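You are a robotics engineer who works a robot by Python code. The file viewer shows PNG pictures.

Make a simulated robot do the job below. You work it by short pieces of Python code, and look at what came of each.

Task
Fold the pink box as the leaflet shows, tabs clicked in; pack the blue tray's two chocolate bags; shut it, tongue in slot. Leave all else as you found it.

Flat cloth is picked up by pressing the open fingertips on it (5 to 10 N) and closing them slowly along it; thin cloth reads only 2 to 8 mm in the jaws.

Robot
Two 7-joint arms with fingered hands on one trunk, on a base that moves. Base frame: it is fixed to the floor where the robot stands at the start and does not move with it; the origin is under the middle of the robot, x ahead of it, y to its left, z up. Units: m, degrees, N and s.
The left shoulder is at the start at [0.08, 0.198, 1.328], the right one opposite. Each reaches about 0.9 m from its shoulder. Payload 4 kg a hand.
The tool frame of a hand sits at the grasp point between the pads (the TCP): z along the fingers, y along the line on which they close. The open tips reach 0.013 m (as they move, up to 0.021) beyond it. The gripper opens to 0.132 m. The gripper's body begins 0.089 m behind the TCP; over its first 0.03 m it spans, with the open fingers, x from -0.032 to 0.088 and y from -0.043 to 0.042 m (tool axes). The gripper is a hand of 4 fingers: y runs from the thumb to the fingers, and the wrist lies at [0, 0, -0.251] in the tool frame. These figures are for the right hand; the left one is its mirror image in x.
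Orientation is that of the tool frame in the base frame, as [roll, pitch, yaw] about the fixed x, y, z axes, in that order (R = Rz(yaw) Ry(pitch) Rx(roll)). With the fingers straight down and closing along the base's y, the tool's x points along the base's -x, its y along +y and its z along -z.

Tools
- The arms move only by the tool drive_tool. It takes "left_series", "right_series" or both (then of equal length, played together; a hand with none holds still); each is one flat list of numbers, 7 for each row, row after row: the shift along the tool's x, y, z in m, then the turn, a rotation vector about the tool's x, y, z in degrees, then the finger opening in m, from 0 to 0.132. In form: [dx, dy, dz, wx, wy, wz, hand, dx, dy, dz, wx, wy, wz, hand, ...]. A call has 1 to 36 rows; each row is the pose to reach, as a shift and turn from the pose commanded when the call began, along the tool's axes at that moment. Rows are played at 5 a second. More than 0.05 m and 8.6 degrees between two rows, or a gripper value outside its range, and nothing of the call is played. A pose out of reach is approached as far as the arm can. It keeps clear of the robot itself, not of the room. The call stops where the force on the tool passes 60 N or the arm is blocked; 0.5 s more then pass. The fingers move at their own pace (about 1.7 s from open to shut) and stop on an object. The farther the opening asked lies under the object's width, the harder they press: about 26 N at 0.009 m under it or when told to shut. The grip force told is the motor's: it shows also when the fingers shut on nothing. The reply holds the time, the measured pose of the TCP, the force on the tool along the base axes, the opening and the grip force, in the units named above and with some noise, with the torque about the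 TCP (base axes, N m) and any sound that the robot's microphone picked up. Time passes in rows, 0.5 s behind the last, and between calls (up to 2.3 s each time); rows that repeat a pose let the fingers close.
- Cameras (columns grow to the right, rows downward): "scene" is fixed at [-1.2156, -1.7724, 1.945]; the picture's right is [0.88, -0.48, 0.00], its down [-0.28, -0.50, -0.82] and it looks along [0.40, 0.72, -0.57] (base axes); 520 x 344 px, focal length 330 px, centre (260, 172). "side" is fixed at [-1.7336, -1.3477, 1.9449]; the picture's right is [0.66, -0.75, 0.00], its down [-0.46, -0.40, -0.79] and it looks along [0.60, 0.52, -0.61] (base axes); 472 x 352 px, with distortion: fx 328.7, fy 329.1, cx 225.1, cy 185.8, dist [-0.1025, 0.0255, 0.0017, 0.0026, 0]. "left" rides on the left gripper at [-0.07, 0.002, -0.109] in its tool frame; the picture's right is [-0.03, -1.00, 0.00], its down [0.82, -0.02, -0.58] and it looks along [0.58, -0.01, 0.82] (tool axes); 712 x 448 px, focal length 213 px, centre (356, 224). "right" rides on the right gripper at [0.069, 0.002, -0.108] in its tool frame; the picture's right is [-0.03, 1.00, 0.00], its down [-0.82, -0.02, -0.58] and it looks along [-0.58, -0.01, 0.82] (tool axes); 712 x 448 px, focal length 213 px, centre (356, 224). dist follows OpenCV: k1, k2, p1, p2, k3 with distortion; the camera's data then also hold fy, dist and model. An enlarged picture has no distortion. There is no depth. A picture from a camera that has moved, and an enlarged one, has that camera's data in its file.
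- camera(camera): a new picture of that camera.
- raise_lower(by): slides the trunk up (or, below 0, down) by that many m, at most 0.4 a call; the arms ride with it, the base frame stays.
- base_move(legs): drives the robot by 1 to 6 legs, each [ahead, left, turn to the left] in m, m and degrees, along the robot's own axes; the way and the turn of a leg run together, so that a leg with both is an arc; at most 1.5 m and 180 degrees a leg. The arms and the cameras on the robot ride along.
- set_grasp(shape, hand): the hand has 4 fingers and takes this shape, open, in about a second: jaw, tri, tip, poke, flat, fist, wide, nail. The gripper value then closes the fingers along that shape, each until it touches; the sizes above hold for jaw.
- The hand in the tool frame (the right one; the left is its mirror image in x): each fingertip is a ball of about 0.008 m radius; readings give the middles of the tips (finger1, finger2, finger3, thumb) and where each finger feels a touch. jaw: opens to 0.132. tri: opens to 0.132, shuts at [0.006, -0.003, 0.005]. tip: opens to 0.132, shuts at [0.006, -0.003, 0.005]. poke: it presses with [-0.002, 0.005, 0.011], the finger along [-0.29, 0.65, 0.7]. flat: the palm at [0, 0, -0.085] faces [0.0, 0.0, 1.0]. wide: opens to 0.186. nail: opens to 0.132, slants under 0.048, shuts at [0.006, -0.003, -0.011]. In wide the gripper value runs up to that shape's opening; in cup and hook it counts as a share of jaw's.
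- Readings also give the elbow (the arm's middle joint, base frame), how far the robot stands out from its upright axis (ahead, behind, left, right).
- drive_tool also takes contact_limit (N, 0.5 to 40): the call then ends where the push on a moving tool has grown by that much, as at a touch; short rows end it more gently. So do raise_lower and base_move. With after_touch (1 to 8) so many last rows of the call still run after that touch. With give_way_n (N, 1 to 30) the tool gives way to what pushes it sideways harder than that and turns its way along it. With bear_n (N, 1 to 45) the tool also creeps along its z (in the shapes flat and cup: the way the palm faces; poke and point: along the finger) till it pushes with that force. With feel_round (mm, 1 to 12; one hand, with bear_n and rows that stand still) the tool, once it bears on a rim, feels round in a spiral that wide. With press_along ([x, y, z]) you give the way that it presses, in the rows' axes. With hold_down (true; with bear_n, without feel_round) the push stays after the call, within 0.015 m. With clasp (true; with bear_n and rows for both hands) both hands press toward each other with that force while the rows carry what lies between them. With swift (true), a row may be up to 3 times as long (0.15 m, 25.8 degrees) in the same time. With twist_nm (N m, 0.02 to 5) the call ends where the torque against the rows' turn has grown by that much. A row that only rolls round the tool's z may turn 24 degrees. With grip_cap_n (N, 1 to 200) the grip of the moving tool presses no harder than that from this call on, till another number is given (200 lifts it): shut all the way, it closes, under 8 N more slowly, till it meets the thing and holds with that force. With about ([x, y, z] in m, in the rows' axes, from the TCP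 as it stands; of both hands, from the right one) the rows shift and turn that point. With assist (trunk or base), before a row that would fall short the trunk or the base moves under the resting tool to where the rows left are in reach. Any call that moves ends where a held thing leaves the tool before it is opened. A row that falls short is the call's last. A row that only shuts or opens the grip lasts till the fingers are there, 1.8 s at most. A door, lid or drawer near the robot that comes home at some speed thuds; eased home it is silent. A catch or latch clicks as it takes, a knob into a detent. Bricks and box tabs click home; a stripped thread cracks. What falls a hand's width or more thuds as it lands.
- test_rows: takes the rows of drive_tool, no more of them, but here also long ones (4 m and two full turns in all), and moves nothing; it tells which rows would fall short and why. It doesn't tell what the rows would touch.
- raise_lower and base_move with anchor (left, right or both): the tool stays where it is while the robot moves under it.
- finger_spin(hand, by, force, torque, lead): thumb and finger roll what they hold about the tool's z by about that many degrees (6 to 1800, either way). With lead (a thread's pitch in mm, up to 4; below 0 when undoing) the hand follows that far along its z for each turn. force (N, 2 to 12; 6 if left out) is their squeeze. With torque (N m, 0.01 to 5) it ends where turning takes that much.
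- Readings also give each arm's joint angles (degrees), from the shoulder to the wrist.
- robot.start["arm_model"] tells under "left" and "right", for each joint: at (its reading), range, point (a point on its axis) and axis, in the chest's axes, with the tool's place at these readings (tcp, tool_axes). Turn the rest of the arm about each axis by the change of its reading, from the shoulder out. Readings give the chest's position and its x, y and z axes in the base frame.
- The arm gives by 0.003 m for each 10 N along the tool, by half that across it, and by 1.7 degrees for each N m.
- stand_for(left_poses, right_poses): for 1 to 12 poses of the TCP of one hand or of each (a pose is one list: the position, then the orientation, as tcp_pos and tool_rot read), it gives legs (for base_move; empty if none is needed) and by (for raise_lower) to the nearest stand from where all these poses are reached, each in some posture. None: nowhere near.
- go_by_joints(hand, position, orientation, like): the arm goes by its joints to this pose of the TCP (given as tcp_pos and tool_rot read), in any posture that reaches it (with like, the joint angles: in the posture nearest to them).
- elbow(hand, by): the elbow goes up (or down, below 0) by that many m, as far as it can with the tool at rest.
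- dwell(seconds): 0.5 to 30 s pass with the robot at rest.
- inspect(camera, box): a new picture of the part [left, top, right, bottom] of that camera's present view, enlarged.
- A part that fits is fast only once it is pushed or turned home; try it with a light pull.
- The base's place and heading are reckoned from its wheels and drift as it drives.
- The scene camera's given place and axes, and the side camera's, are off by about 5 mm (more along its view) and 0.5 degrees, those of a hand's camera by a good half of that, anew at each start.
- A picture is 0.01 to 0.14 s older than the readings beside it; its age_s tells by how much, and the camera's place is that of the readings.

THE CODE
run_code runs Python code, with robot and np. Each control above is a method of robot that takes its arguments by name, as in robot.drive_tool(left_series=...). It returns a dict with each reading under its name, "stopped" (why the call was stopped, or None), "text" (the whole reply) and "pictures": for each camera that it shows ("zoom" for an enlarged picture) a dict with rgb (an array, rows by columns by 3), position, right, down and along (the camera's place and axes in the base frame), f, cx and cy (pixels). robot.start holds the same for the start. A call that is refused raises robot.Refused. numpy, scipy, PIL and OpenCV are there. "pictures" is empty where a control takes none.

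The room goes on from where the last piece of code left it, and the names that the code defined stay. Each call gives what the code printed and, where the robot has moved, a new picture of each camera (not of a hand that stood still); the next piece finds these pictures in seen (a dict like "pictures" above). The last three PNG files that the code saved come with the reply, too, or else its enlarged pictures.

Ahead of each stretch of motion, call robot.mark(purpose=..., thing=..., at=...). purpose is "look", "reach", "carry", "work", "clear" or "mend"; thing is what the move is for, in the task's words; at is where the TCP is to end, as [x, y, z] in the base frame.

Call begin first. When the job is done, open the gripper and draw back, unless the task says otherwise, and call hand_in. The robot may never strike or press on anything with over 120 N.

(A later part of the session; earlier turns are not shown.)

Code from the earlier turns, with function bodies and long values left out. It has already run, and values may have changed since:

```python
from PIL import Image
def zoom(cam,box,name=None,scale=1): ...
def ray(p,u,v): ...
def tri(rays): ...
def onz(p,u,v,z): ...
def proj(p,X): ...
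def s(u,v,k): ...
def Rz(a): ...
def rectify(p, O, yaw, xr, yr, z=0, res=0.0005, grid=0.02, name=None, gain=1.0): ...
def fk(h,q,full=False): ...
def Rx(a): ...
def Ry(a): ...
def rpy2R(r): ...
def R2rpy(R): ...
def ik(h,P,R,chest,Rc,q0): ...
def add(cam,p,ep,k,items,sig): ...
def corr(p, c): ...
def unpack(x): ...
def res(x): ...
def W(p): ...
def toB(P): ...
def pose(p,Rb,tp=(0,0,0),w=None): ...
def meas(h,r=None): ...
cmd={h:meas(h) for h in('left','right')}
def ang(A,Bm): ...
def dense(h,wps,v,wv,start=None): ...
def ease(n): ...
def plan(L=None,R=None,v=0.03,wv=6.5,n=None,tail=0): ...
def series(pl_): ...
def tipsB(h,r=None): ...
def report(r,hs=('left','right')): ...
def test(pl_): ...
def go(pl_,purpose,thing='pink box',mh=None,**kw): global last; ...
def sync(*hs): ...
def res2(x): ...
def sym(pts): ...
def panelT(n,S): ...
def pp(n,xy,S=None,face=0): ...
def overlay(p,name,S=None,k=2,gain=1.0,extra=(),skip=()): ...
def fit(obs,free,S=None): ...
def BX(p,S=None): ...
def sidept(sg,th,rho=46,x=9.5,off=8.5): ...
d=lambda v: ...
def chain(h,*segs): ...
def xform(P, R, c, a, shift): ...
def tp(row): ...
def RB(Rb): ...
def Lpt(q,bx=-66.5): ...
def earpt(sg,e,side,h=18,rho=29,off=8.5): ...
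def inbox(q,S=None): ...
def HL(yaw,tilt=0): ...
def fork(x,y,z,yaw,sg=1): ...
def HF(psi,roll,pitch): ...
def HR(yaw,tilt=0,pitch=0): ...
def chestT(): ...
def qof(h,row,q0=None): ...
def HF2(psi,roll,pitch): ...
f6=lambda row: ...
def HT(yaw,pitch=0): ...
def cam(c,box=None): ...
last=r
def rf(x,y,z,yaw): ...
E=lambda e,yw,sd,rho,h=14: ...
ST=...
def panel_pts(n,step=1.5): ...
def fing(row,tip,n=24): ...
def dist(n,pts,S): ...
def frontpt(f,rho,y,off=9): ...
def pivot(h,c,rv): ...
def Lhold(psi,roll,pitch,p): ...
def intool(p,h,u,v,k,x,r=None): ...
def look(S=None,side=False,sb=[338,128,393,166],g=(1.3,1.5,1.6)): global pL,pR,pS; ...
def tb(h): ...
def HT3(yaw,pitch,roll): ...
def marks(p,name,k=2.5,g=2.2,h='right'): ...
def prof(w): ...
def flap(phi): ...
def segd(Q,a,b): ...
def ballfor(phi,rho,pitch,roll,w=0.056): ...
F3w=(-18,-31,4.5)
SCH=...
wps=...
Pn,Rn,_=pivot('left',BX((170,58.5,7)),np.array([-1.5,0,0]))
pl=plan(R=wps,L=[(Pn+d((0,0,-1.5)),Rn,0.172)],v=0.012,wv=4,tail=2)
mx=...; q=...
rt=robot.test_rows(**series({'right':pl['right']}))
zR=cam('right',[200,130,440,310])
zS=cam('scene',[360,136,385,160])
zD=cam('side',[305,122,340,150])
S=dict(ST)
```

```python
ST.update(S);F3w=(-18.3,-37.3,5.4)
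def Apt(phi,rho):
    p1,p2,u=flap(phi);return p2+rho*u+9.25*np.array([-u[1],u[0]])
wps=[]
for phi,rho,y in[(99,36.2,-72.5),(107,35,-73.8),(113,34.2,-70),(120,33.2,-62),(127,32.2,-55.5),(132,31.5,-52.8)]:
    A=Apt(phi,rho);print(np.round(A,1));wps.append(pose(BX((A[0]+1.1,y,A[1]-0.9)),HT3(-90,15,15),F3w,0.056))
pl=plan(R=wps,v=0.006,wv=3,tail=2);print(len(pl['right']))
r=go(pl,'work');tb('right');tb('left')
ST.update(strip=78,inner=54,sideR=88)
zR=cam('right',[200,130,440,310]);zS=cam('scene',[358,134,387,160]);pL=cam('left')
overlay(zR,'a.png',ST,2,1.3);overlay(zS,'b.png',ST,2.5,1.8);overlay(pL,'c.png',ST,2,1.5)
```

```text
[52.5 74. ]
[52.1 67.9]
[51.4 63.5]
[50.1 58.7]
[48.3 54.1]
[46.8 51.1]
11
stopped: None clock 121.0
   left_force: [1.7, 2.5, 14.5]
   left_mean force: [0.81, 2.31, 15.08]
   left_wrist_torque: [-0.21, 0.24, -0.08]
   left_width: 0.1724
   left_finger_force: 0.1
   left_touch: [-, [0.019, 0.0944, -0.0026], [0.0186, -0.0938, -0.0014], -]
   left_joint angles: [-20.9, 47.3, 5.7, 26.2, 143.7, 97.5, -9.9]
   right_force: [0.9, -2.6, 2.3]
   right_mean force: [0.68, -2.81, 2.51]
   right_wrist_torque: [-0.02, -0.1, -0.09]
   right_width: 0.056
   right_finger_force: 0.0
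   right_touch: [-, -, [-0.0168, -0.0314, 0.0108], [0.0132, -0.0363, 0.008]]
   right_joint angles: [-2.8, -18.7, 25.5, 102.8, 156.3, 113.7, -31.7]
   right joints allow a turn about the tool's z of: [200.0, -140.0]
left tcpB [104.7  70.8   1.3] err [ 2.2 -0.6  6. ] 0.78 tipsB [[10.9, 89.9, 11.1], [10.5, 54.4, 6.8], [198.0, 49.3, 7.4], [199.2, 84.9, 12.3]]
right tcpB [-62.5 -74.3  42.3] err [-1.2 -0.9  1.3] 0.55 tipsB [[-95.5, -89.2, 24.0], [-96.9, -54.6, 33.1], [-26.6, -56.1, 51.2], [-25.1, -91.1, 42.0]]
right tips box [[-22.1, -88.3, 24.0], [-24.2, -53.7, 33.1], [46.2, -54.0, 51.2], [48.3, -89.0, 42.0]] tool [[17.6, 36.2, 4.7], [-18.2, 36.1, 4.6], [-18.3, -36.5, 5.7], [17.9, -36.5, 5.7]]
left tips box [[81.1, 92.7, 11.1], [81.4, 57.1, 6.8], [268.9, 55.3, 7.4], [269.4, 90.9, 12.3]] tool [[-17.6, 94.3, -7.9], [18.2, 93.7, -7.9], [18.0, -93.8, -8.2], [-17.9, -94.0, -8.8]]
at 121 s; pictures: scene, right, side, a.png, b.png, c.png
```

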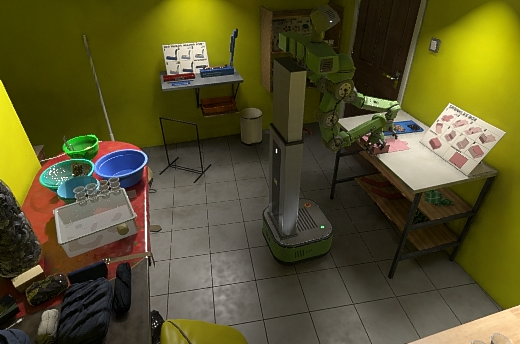

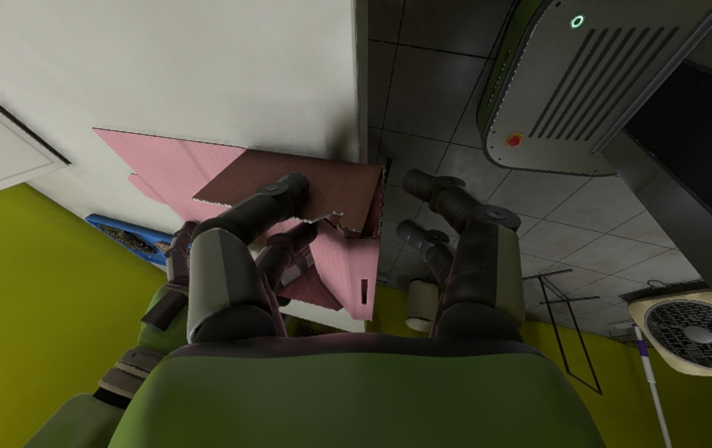

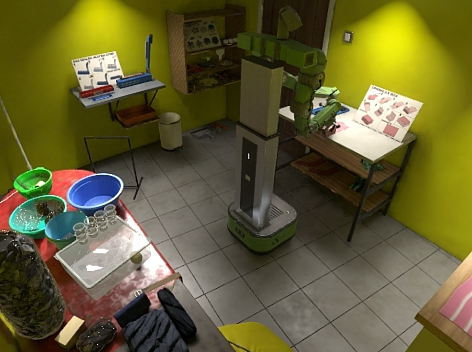

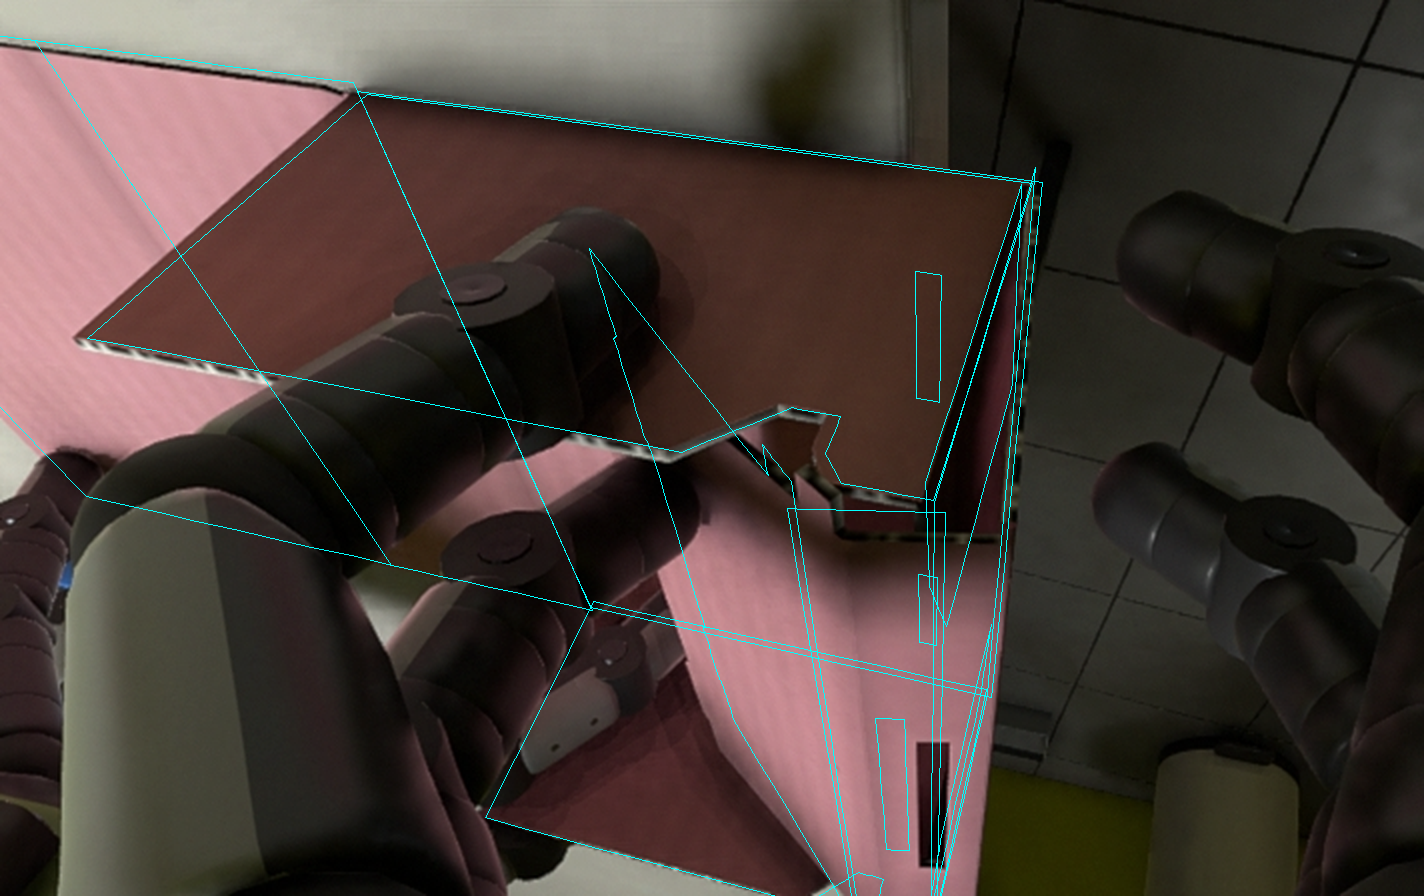

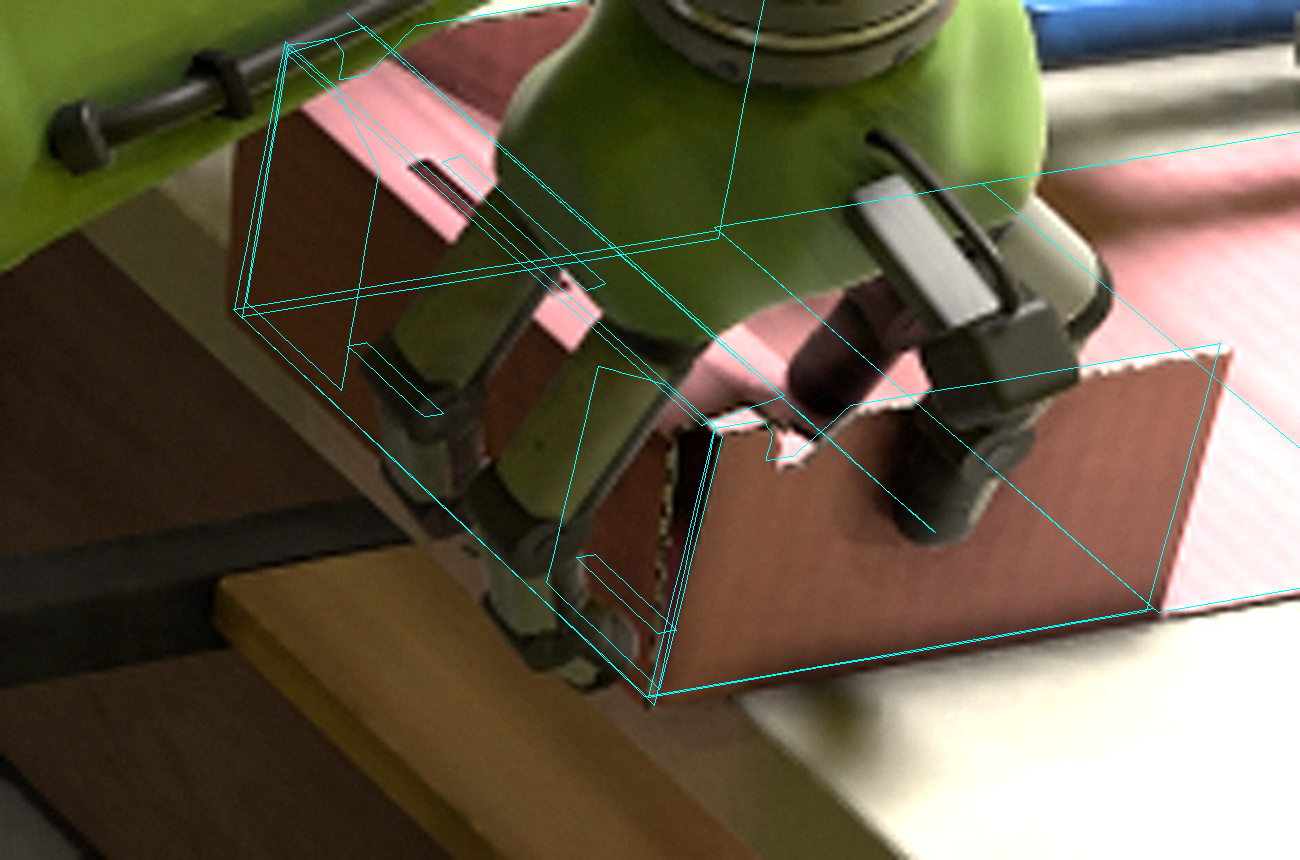

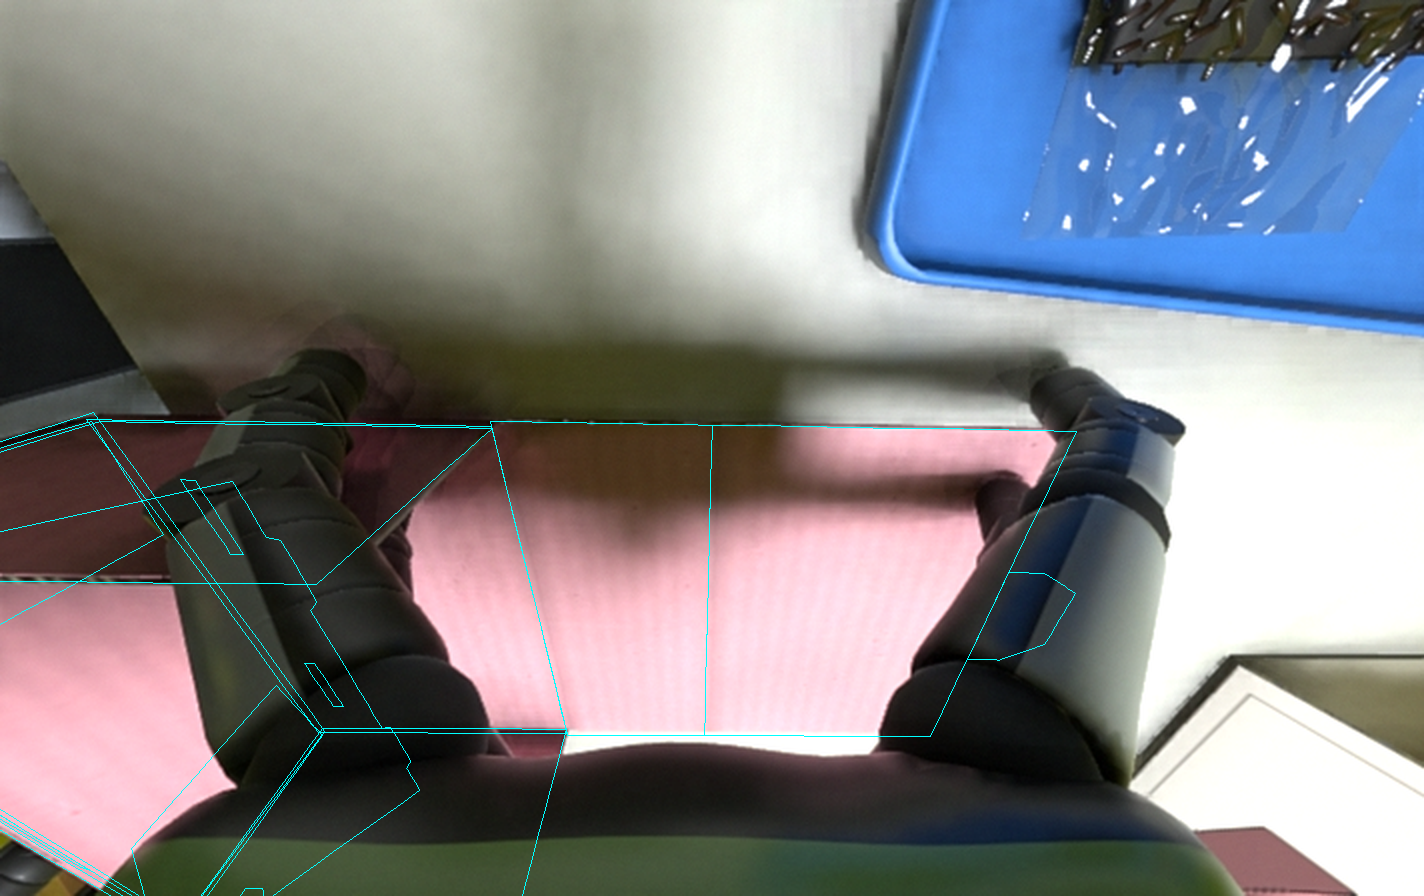

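```python
MID=(-18.2,0,5.3);err=np.array([-1.2,-0.9,1.3])
def pin(A,B,y,roll,w=None):
    A=np.array(A);B=np.array(B);m=(A+B)/2;v=A-B
    return pose(BX(np.array([m[0],y,m[1]])-err),HT3(-90,np.degrees(np.arctan2(v[1],v[0])),roll),MID,w or (np.linalg.norm(v)-16)/1000)
rows=[pin((47.5,49),(-18.5,33.5),-53.8,14),pin((48.5,47),(-13.5,34),-53.6,13),pin((48.5,44.5),(-10,34),-53.4,12),pin((45.5,39.5),(-9.3,33.5),-53,11),pin((41.5,35.5),(-9.3,33),-52.7,10),
pin((37.5,32),(-9.3,32.5),-52.4,9),pin((33.5,29.5),(-9.3,31.5),-52.2,8),pin((30,27.5),(-9.3,30.5),-52,8),pin((26.6,25.8),(-9.3,29),-52,8),pin((26.4,24.3),(-9.3,27.5),-52,8,0.016)]
rows+=[rows[-1]]*2
print([round(r_[2],4) for r_ in rows])
r=go({'right':rows},'work',grip_cap_n=12);tb('right');tb('left')
ST.update(strip=90,inner=90,sideR=88)
def look2(S=None):
    global zR,zS,pL
    S=S or ST
    zR=cam('right',[200,130,440,310]);zS=cam('scene',[358,134,387,160]);pL=cam('left')
    overlay(zR,'a.png',S,2,1.3);overlay(zS,'b.png',S,2.5,1.8);overlay(pL,'c.png',S,2,1.5)
look2()
```

```text
[np.float64(0.0518), np.float64(0.0473), np.float64(0.0434), np.float64(0.0391), np.float64(0.0349), np.float64(0.0308), np.float64(0.0268), np.float64(0.0234), np.float64(0.02), 0.016, 0.016, 0.016]
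stopped: None clock 123.6
   left_force: [0.3, 1.9, 14.4]
   left_mean force: [0.41, 1.92, 14.71]
   left_wrist_torque: [-0.23, 0.29, -0.08]
   left_width: 0.1725
   left_finger_force: 0.1
   left_touch: [-, [0.0188, 0.0944, -0.003], [0.0196, -0.0946, -0.0026], -]
   left_joint angles: [-20.9, 47.3, 5.7, 26.2, 143.7, 97.6, -10.0]
   right_force: [6.0, -4.2, 14.7]
   right_mean force: [5.99, -3.54, 14.78]
   right_wrist_torque: [0.13, -0.47, -0.05]
   right_width: 0.0262
   right_finger_force: 11.7
   right_touch: [-, [-0.0182, 0.0141, 0.0041], [-0.0152, -0.0194, 0.0085], -]
   right_joint angles: [-6.3, -6.8, 32.3, 81.8, 134.9, 141.0, -43.1]
   right joints allow a turn about the tool's z of: [220.0, -130.0]
left tcpB [104.6  70.7   1.2] err [ 2.  -0.7  5.9] 0.75 tipsB [[10.7, 89.7, 11.1], [10.4, 54.2, 6.9], [197.8, 49.5, 7.2], [199.0, 85.0, 12.0]]
right tcpB [-59.  -72.1  35.3] err [ 4.  -0.8  8. ] 1.65 tipsB [[-65.9, -89.4, 34.0], [-79.2, -53.1, 35.7], [-36.9, -54.1, 33.6], [-47.6, -91.0, 31.2]]
right tips box [[7.4, -88.0, 34.0], [-6.5, -52.0, 35.7], [35.9, -52.2, 33.6], [25.7, -89.3, 31.2]] tool [[17.5, 6.5, -1.0], [-18.2, 20.6, 3.7], [-18.2, -21.8, 3.1], [18.9, -12.0, 0.5]]
left tips box [[80.9, 92.4, 11.1], [81.2, 56.9, 6.9], [268.7, 55.5, 7.2], [269.2, 91.0, 12.0]] tool [[-17.6, 94.3, -7.9], [18.2, 93.7, -7.9], [18.0, -93.8, -8.2], [-17.9, -94.0, -8.8]]
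at 124 s; pictures: scene, right, side, a.png, b.png, c.png
```

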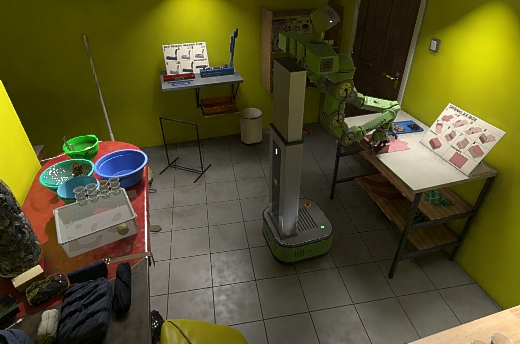

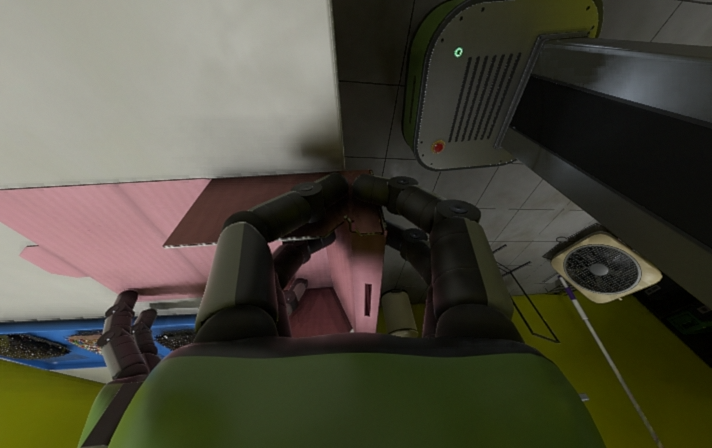

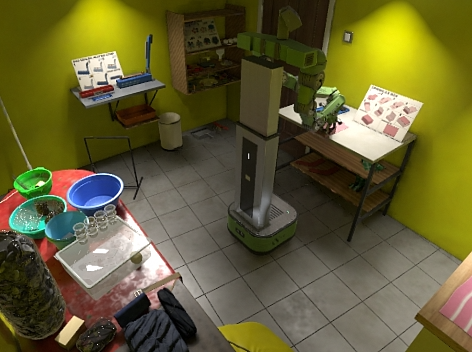

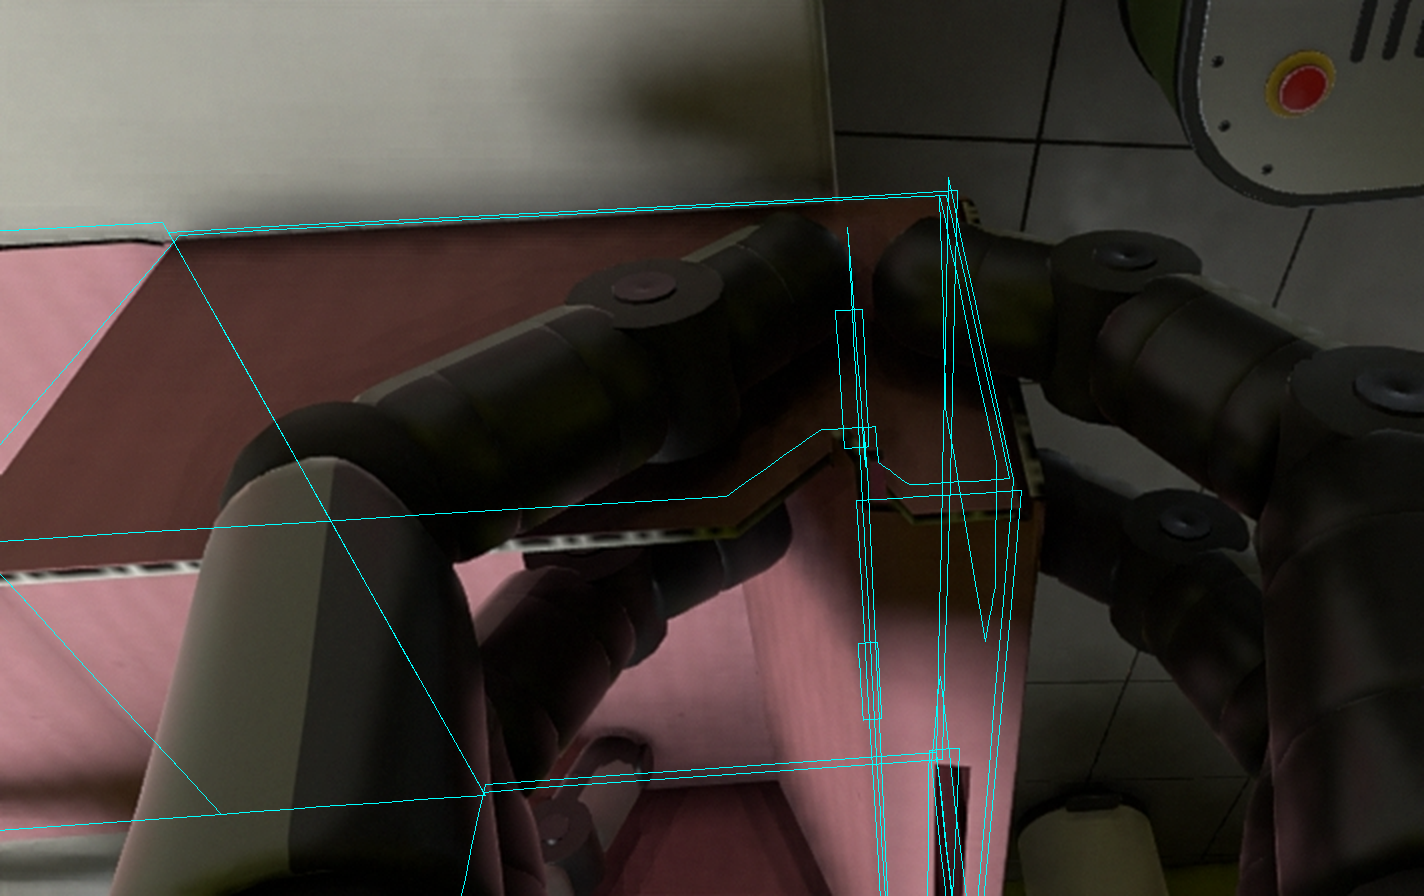

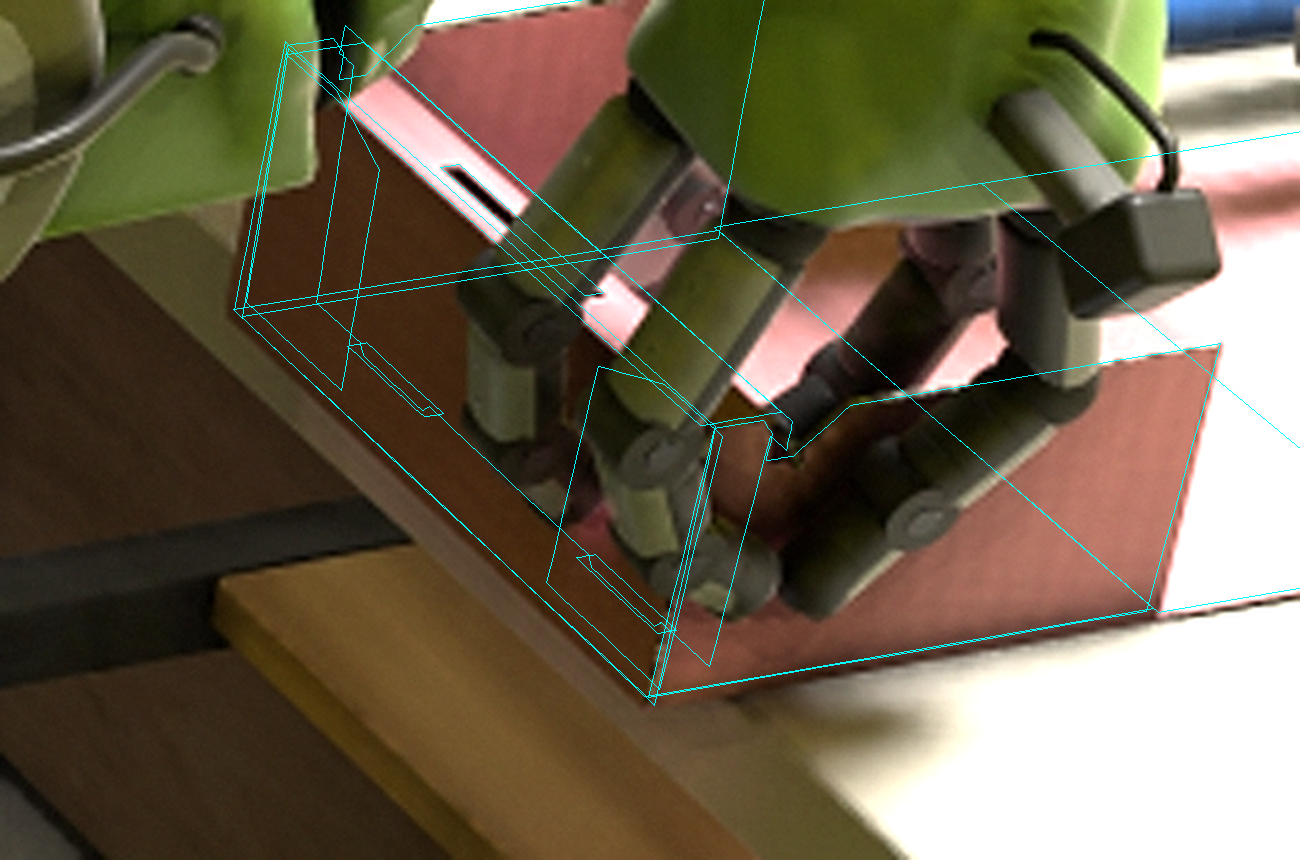

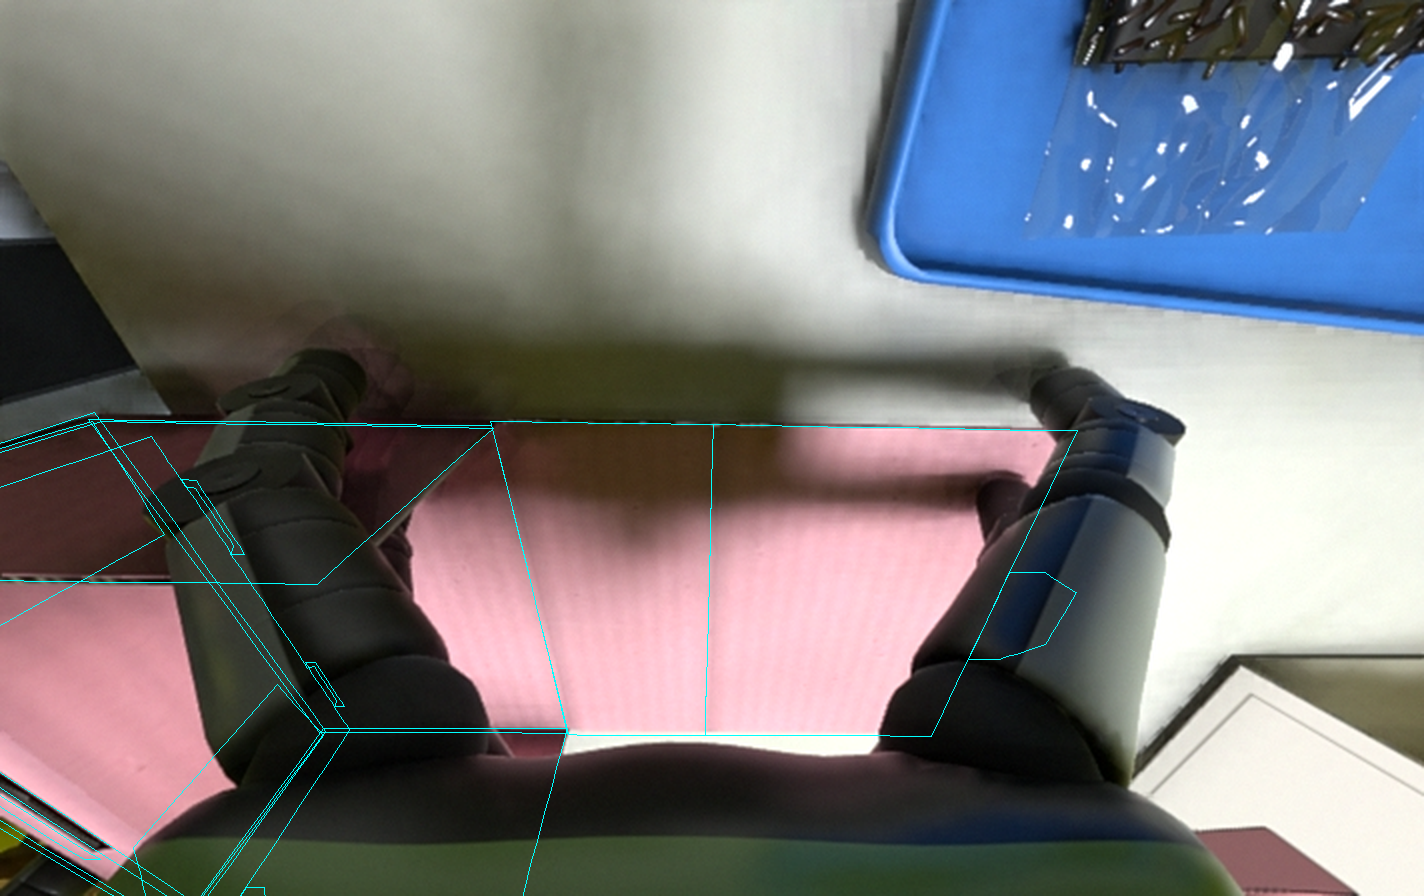

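```python
z1=cam('right',[300,190,410,270]);z2=cam('right',[290,230,420,345]);z3=cam('side',[312,128,332,146])
for z,n,g in((z1,'a.png',3.2),(z2,'b.png',1.9),(z3,'c.png',1.8)):
    Image.fromarray(np.clip(z['rgb']*g,0,255).astype('u1')).resize((z['rgb'].shape[1]*2,z['rgb'].shape[0]*2),Image.LANCZOS).save(n)
```

```text
at 124 s; pictures: a.png, b.png, c.png
```

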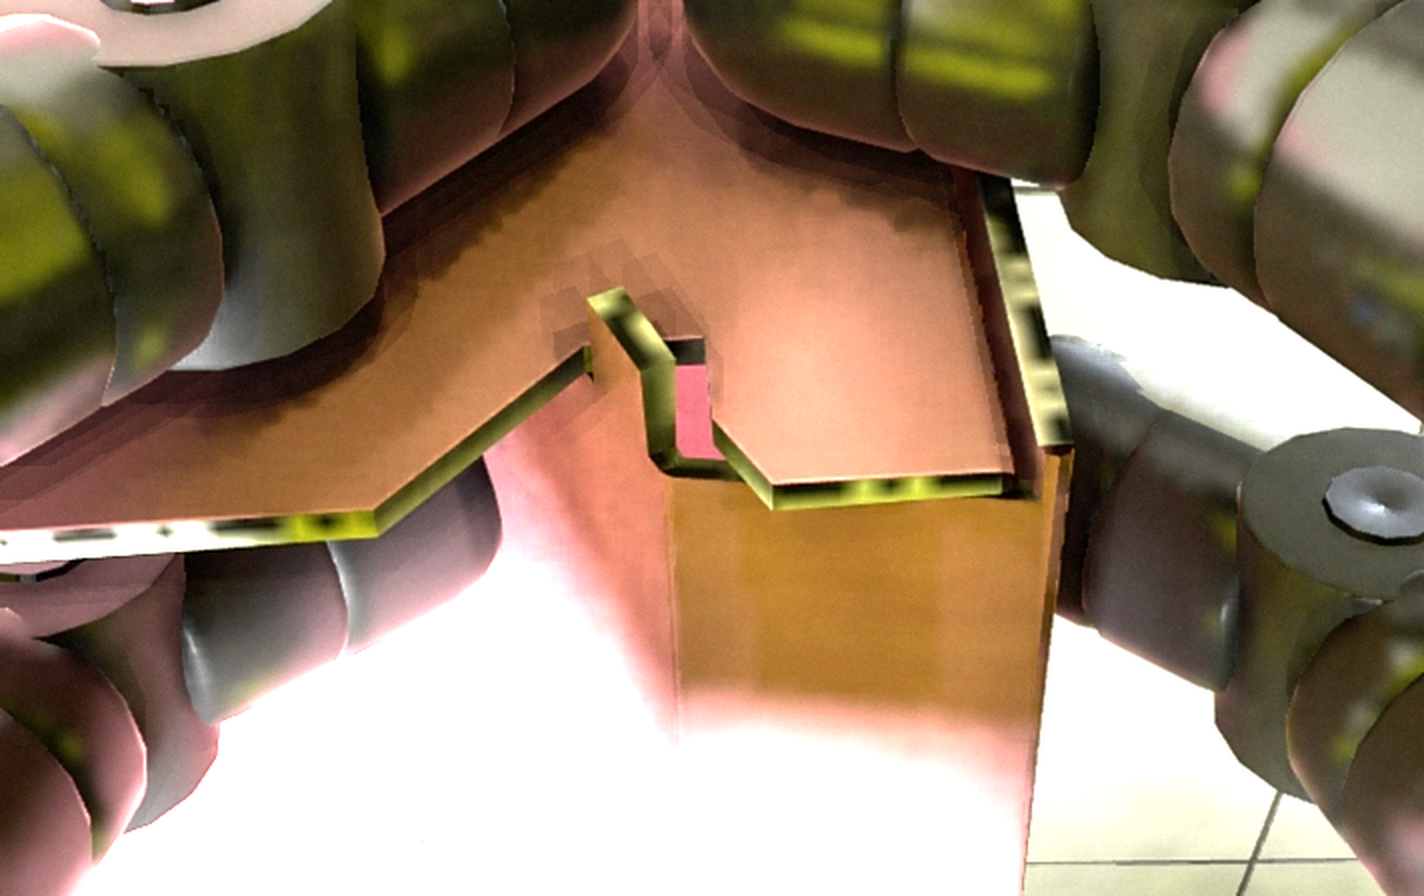

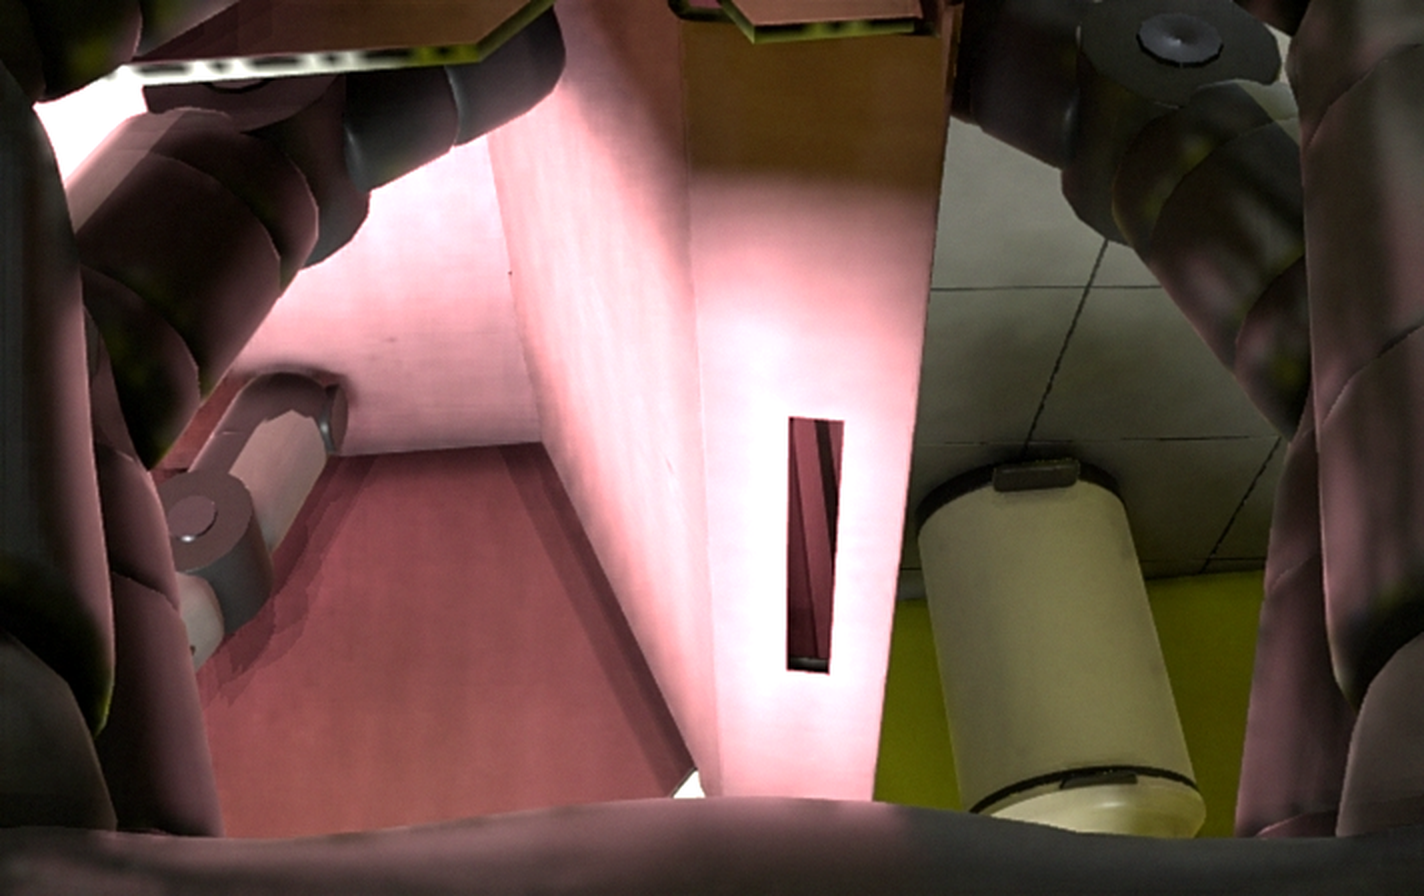

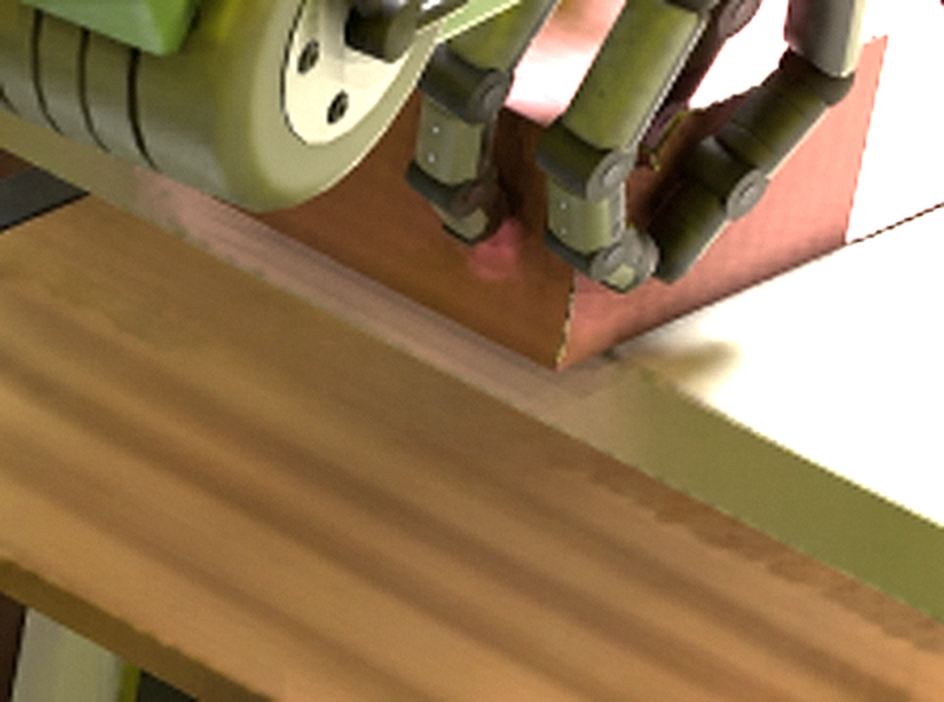

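```python
P,R=cmd['right']
rows=[(P+d((0,0,z)),R,0.016) for z in(2.5,4.5,5.5,6.2,6.2,6.2)]
r=go({'right':rows},'work',grip_cap_n=15);tb('right')
look2()
```

```text
stopped: None clock 125.1
   left_force: [0.4, 1.9, 15.2]
   left_mean force: [-0.01, 2.16, 15.51]
   left_wrist_torque: [-0.28, 0.11, -0.13]
   left_width: 0.1726
   left_finger_force: 0.1
   left_touch: [-, [0.0192, 0.094, -0.003], [0.0189, -0.0941, -0.0022], -]
   left_joint angles: [-21.0, 46.9, 6.0, 26.5, 143.6, 97.7, -10.1]
   right_force: [5.0, -3.2, 7.1]
   right_mean force: [5.98, -3.15, 6.69]
   right_wrist_torque: [0.03, -0.39, -0.06]
   right_width: 0.0254
   right_finger_force: 15.0
   right_touch: [-, [-0.0183, 0.0151, 0.0047], [-0.0145, -0.0198, 0.0085], -]
   right_joint angles: [-6.5, -7.1, 32.8, 81.8, 134.0, 141.8, -43.5]
   right joints allow a turn about the tool's z of: [220.0, -130.0]
left tcpB [106.   69.6   1.4] err [ 3.4 -1.8  6.1] 0.85 tipsB [[12.2, 88.8, 11.2], [10.8, 53.3, 7.0], [199.2, 48.2, 7.6], [200.4, 83.7, 12.4]]
right tcpB [-60.3 -71.1  35.9] err [2.7 0.2 2.4] 1.25 tipsB [[-63.8, -89.2, 35.8], [-78.8, -52.3, 36.2], [-37.3, -53.6, 34.0], [-51.7, -90.2, 32.6]]
right tips box [[9.6, -87.7, 35.8], [-6.1, -51.1, 36.2], [35.4, -51.7, 34.0], [21.7, -88.5, 32.6]] tool [[18.0, 3.0, -2.3], [-18.0, 18.9, 3.6], [-17.8, -22.7, 2.9], [19.1, -9.3, -0.1]]
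at 125 s; pictures: scene, side, a.png, b.png, c.png
```

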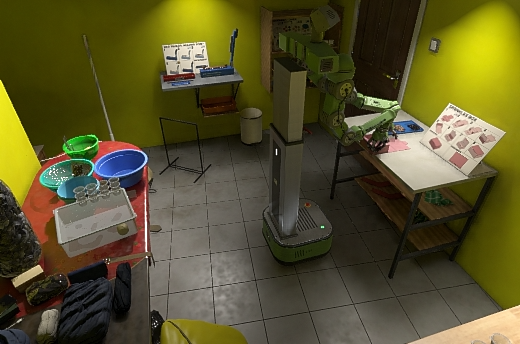

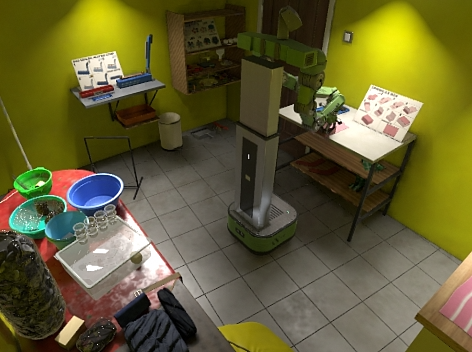

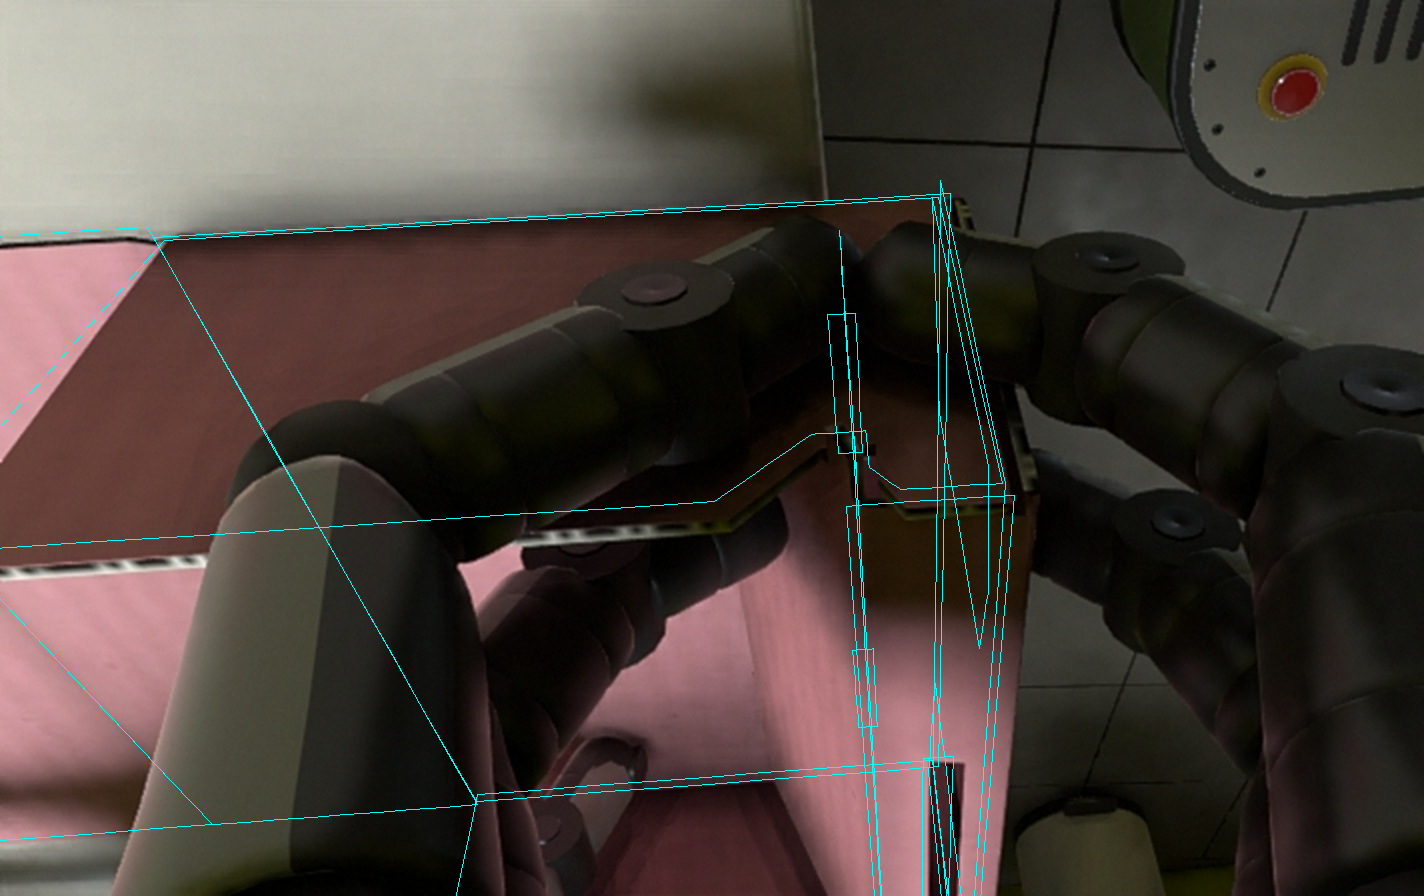

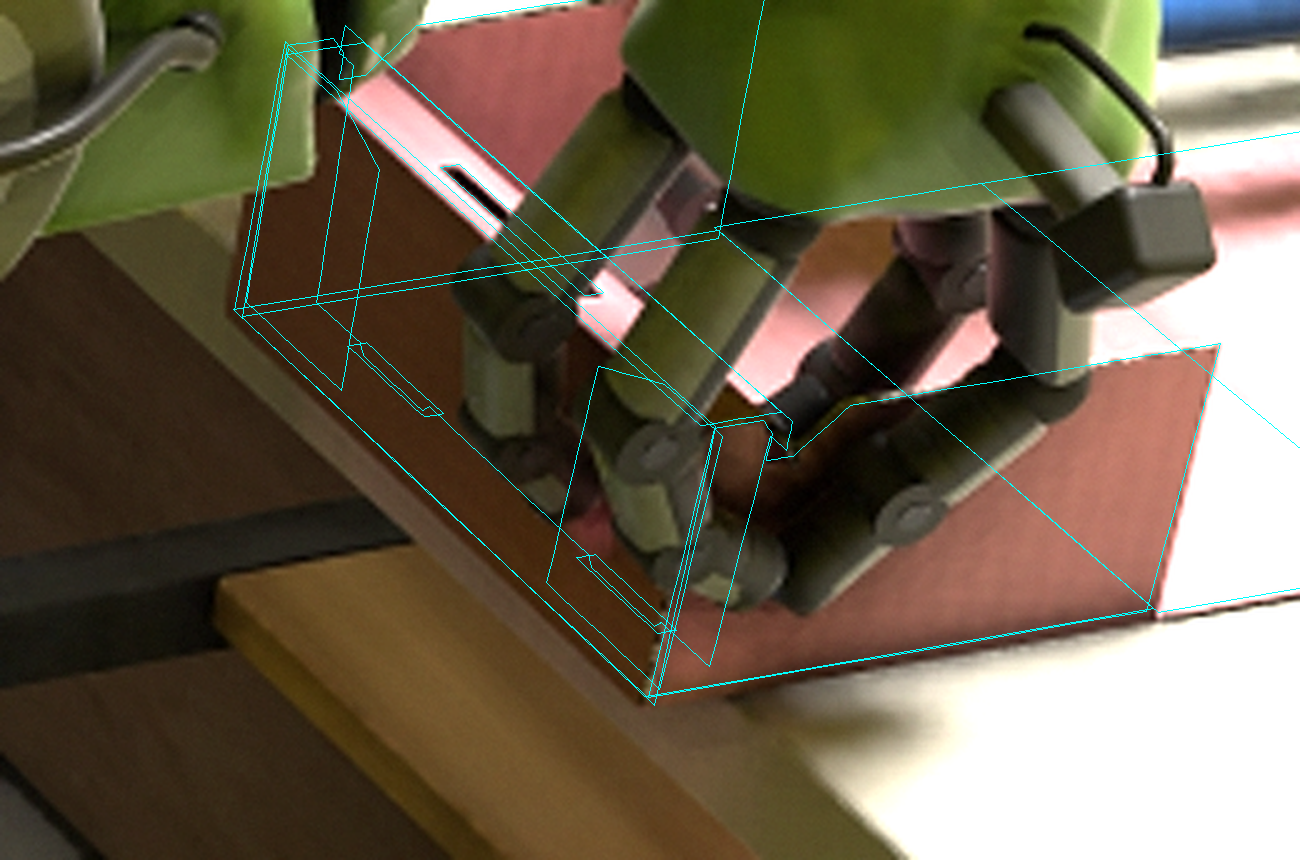

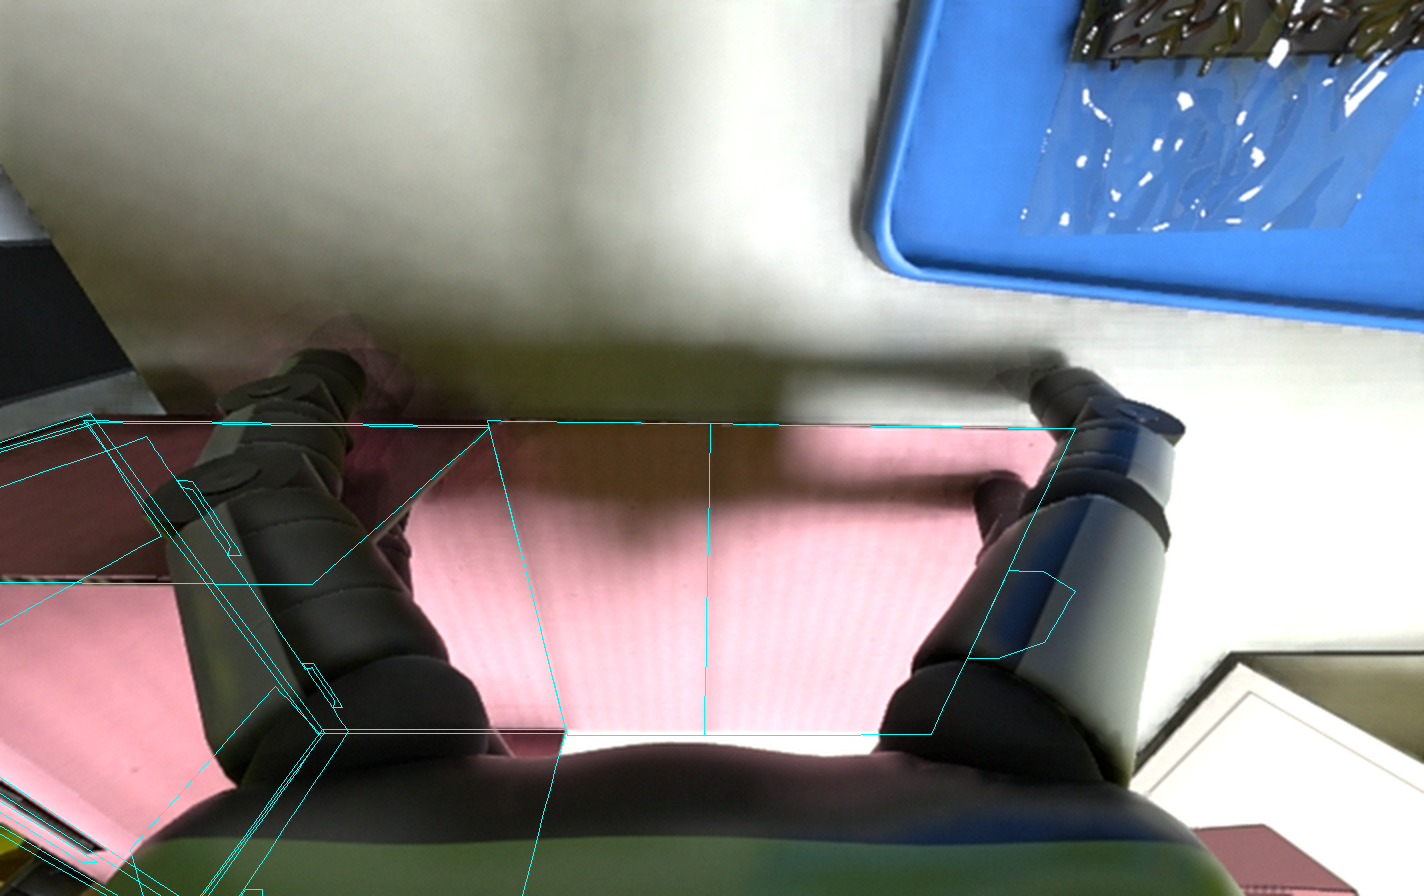

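```python
c=tipsB('right')[1]
rows=[pivot('right',c,np.array([0,-a,0]))[:2]+(0.016,) for a in(2,4,5.5,7,7,7,7)]
print([np.round(inbox(toB(rows[-1][0]+rows[-1][1]@np.array(t)))-inbox(toB(cmd['right'][0]+cmd['right'][1]@np.array(t))),1) for t in last['right_fingertips']])
r=go({'right':rows},'work');tb('right')
look2()
```

```text
[array([ 0.2, -0. ,  1.6]), array([ 0.3, -0. , -0.3]), array([ 0.3, -0. ,  4.8]), array([ 0.6, -0. ,  3.1])]
stopped: None clock 126.9
   left_force: [1.4, 0.2, 13.5]
   left_mean force: [0.52, 1.03, 13.67]
   left_wrist_torque: [-0.24, 0.19, -0.08]
   left_width: 0.1726
   left_finger_force: 0.0
   left_touch: [-, [0.0188, 0.0952, -0.0032], [0.0192, -0.0941, -0.0015], -]
   left_joint angles: [-21.0, 47.2, 5.8, 26.2, 143.7, 97.5, -10.0]
   right_force: [-2.0, -0.6, 2.6]
   right_mean force: [-0.51, 0.05, 2.48]
   right_wrist_torque: [0.06, -0.01, 0.01]
   right_width: 0.0191
   right_finger_force: 9.3
   right_touch: [-, [-0.0184, 0.0097, 0.0041], [-0.0191, -0.0095, 0.0036], -]
   right_joint angles: [-7.3, -11.1, 30.8, 89.5, 138.3, 134.0, -38.3]
   right joints allow a turn about the tool's z of: [210.0, -140.0]
   heard: click, click
left tcpB [105.8  69.7   1.5] err [ 3.2 -1.7  6.2] 0.91 tipsB [[12.0, 88.9, 11.0], [10.6, 53.4, 6.8], [199.0, 48.2, 8.0], [200.2, 83.7, 12.9]]
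right tcpB [-64.  -72.3  36.1] err [-1.2 -0.9  0.6] 0.21 tipsB [[-69.7, -89.3, 32.4], [-79.9, -53.7, 33.8], [-48.2, -53.9, 34.9], [-53.0, -91.3, 31.1]]
right tips box [[3.6, -87.9, 32.4], [-7.2, -52.5, 33.8], [24.5, -52.2, 34.9], [20.4, -89.6, 31.1]] tool [[17.4, 5.6, 1.0], [-17.9, 16.3, 4.4], [-18.2, -15.4, 4.3], [19.4, -11.1, 2.6]]
at 127 s; pictures: scene, right, side, a.png, b.png, c.png
```

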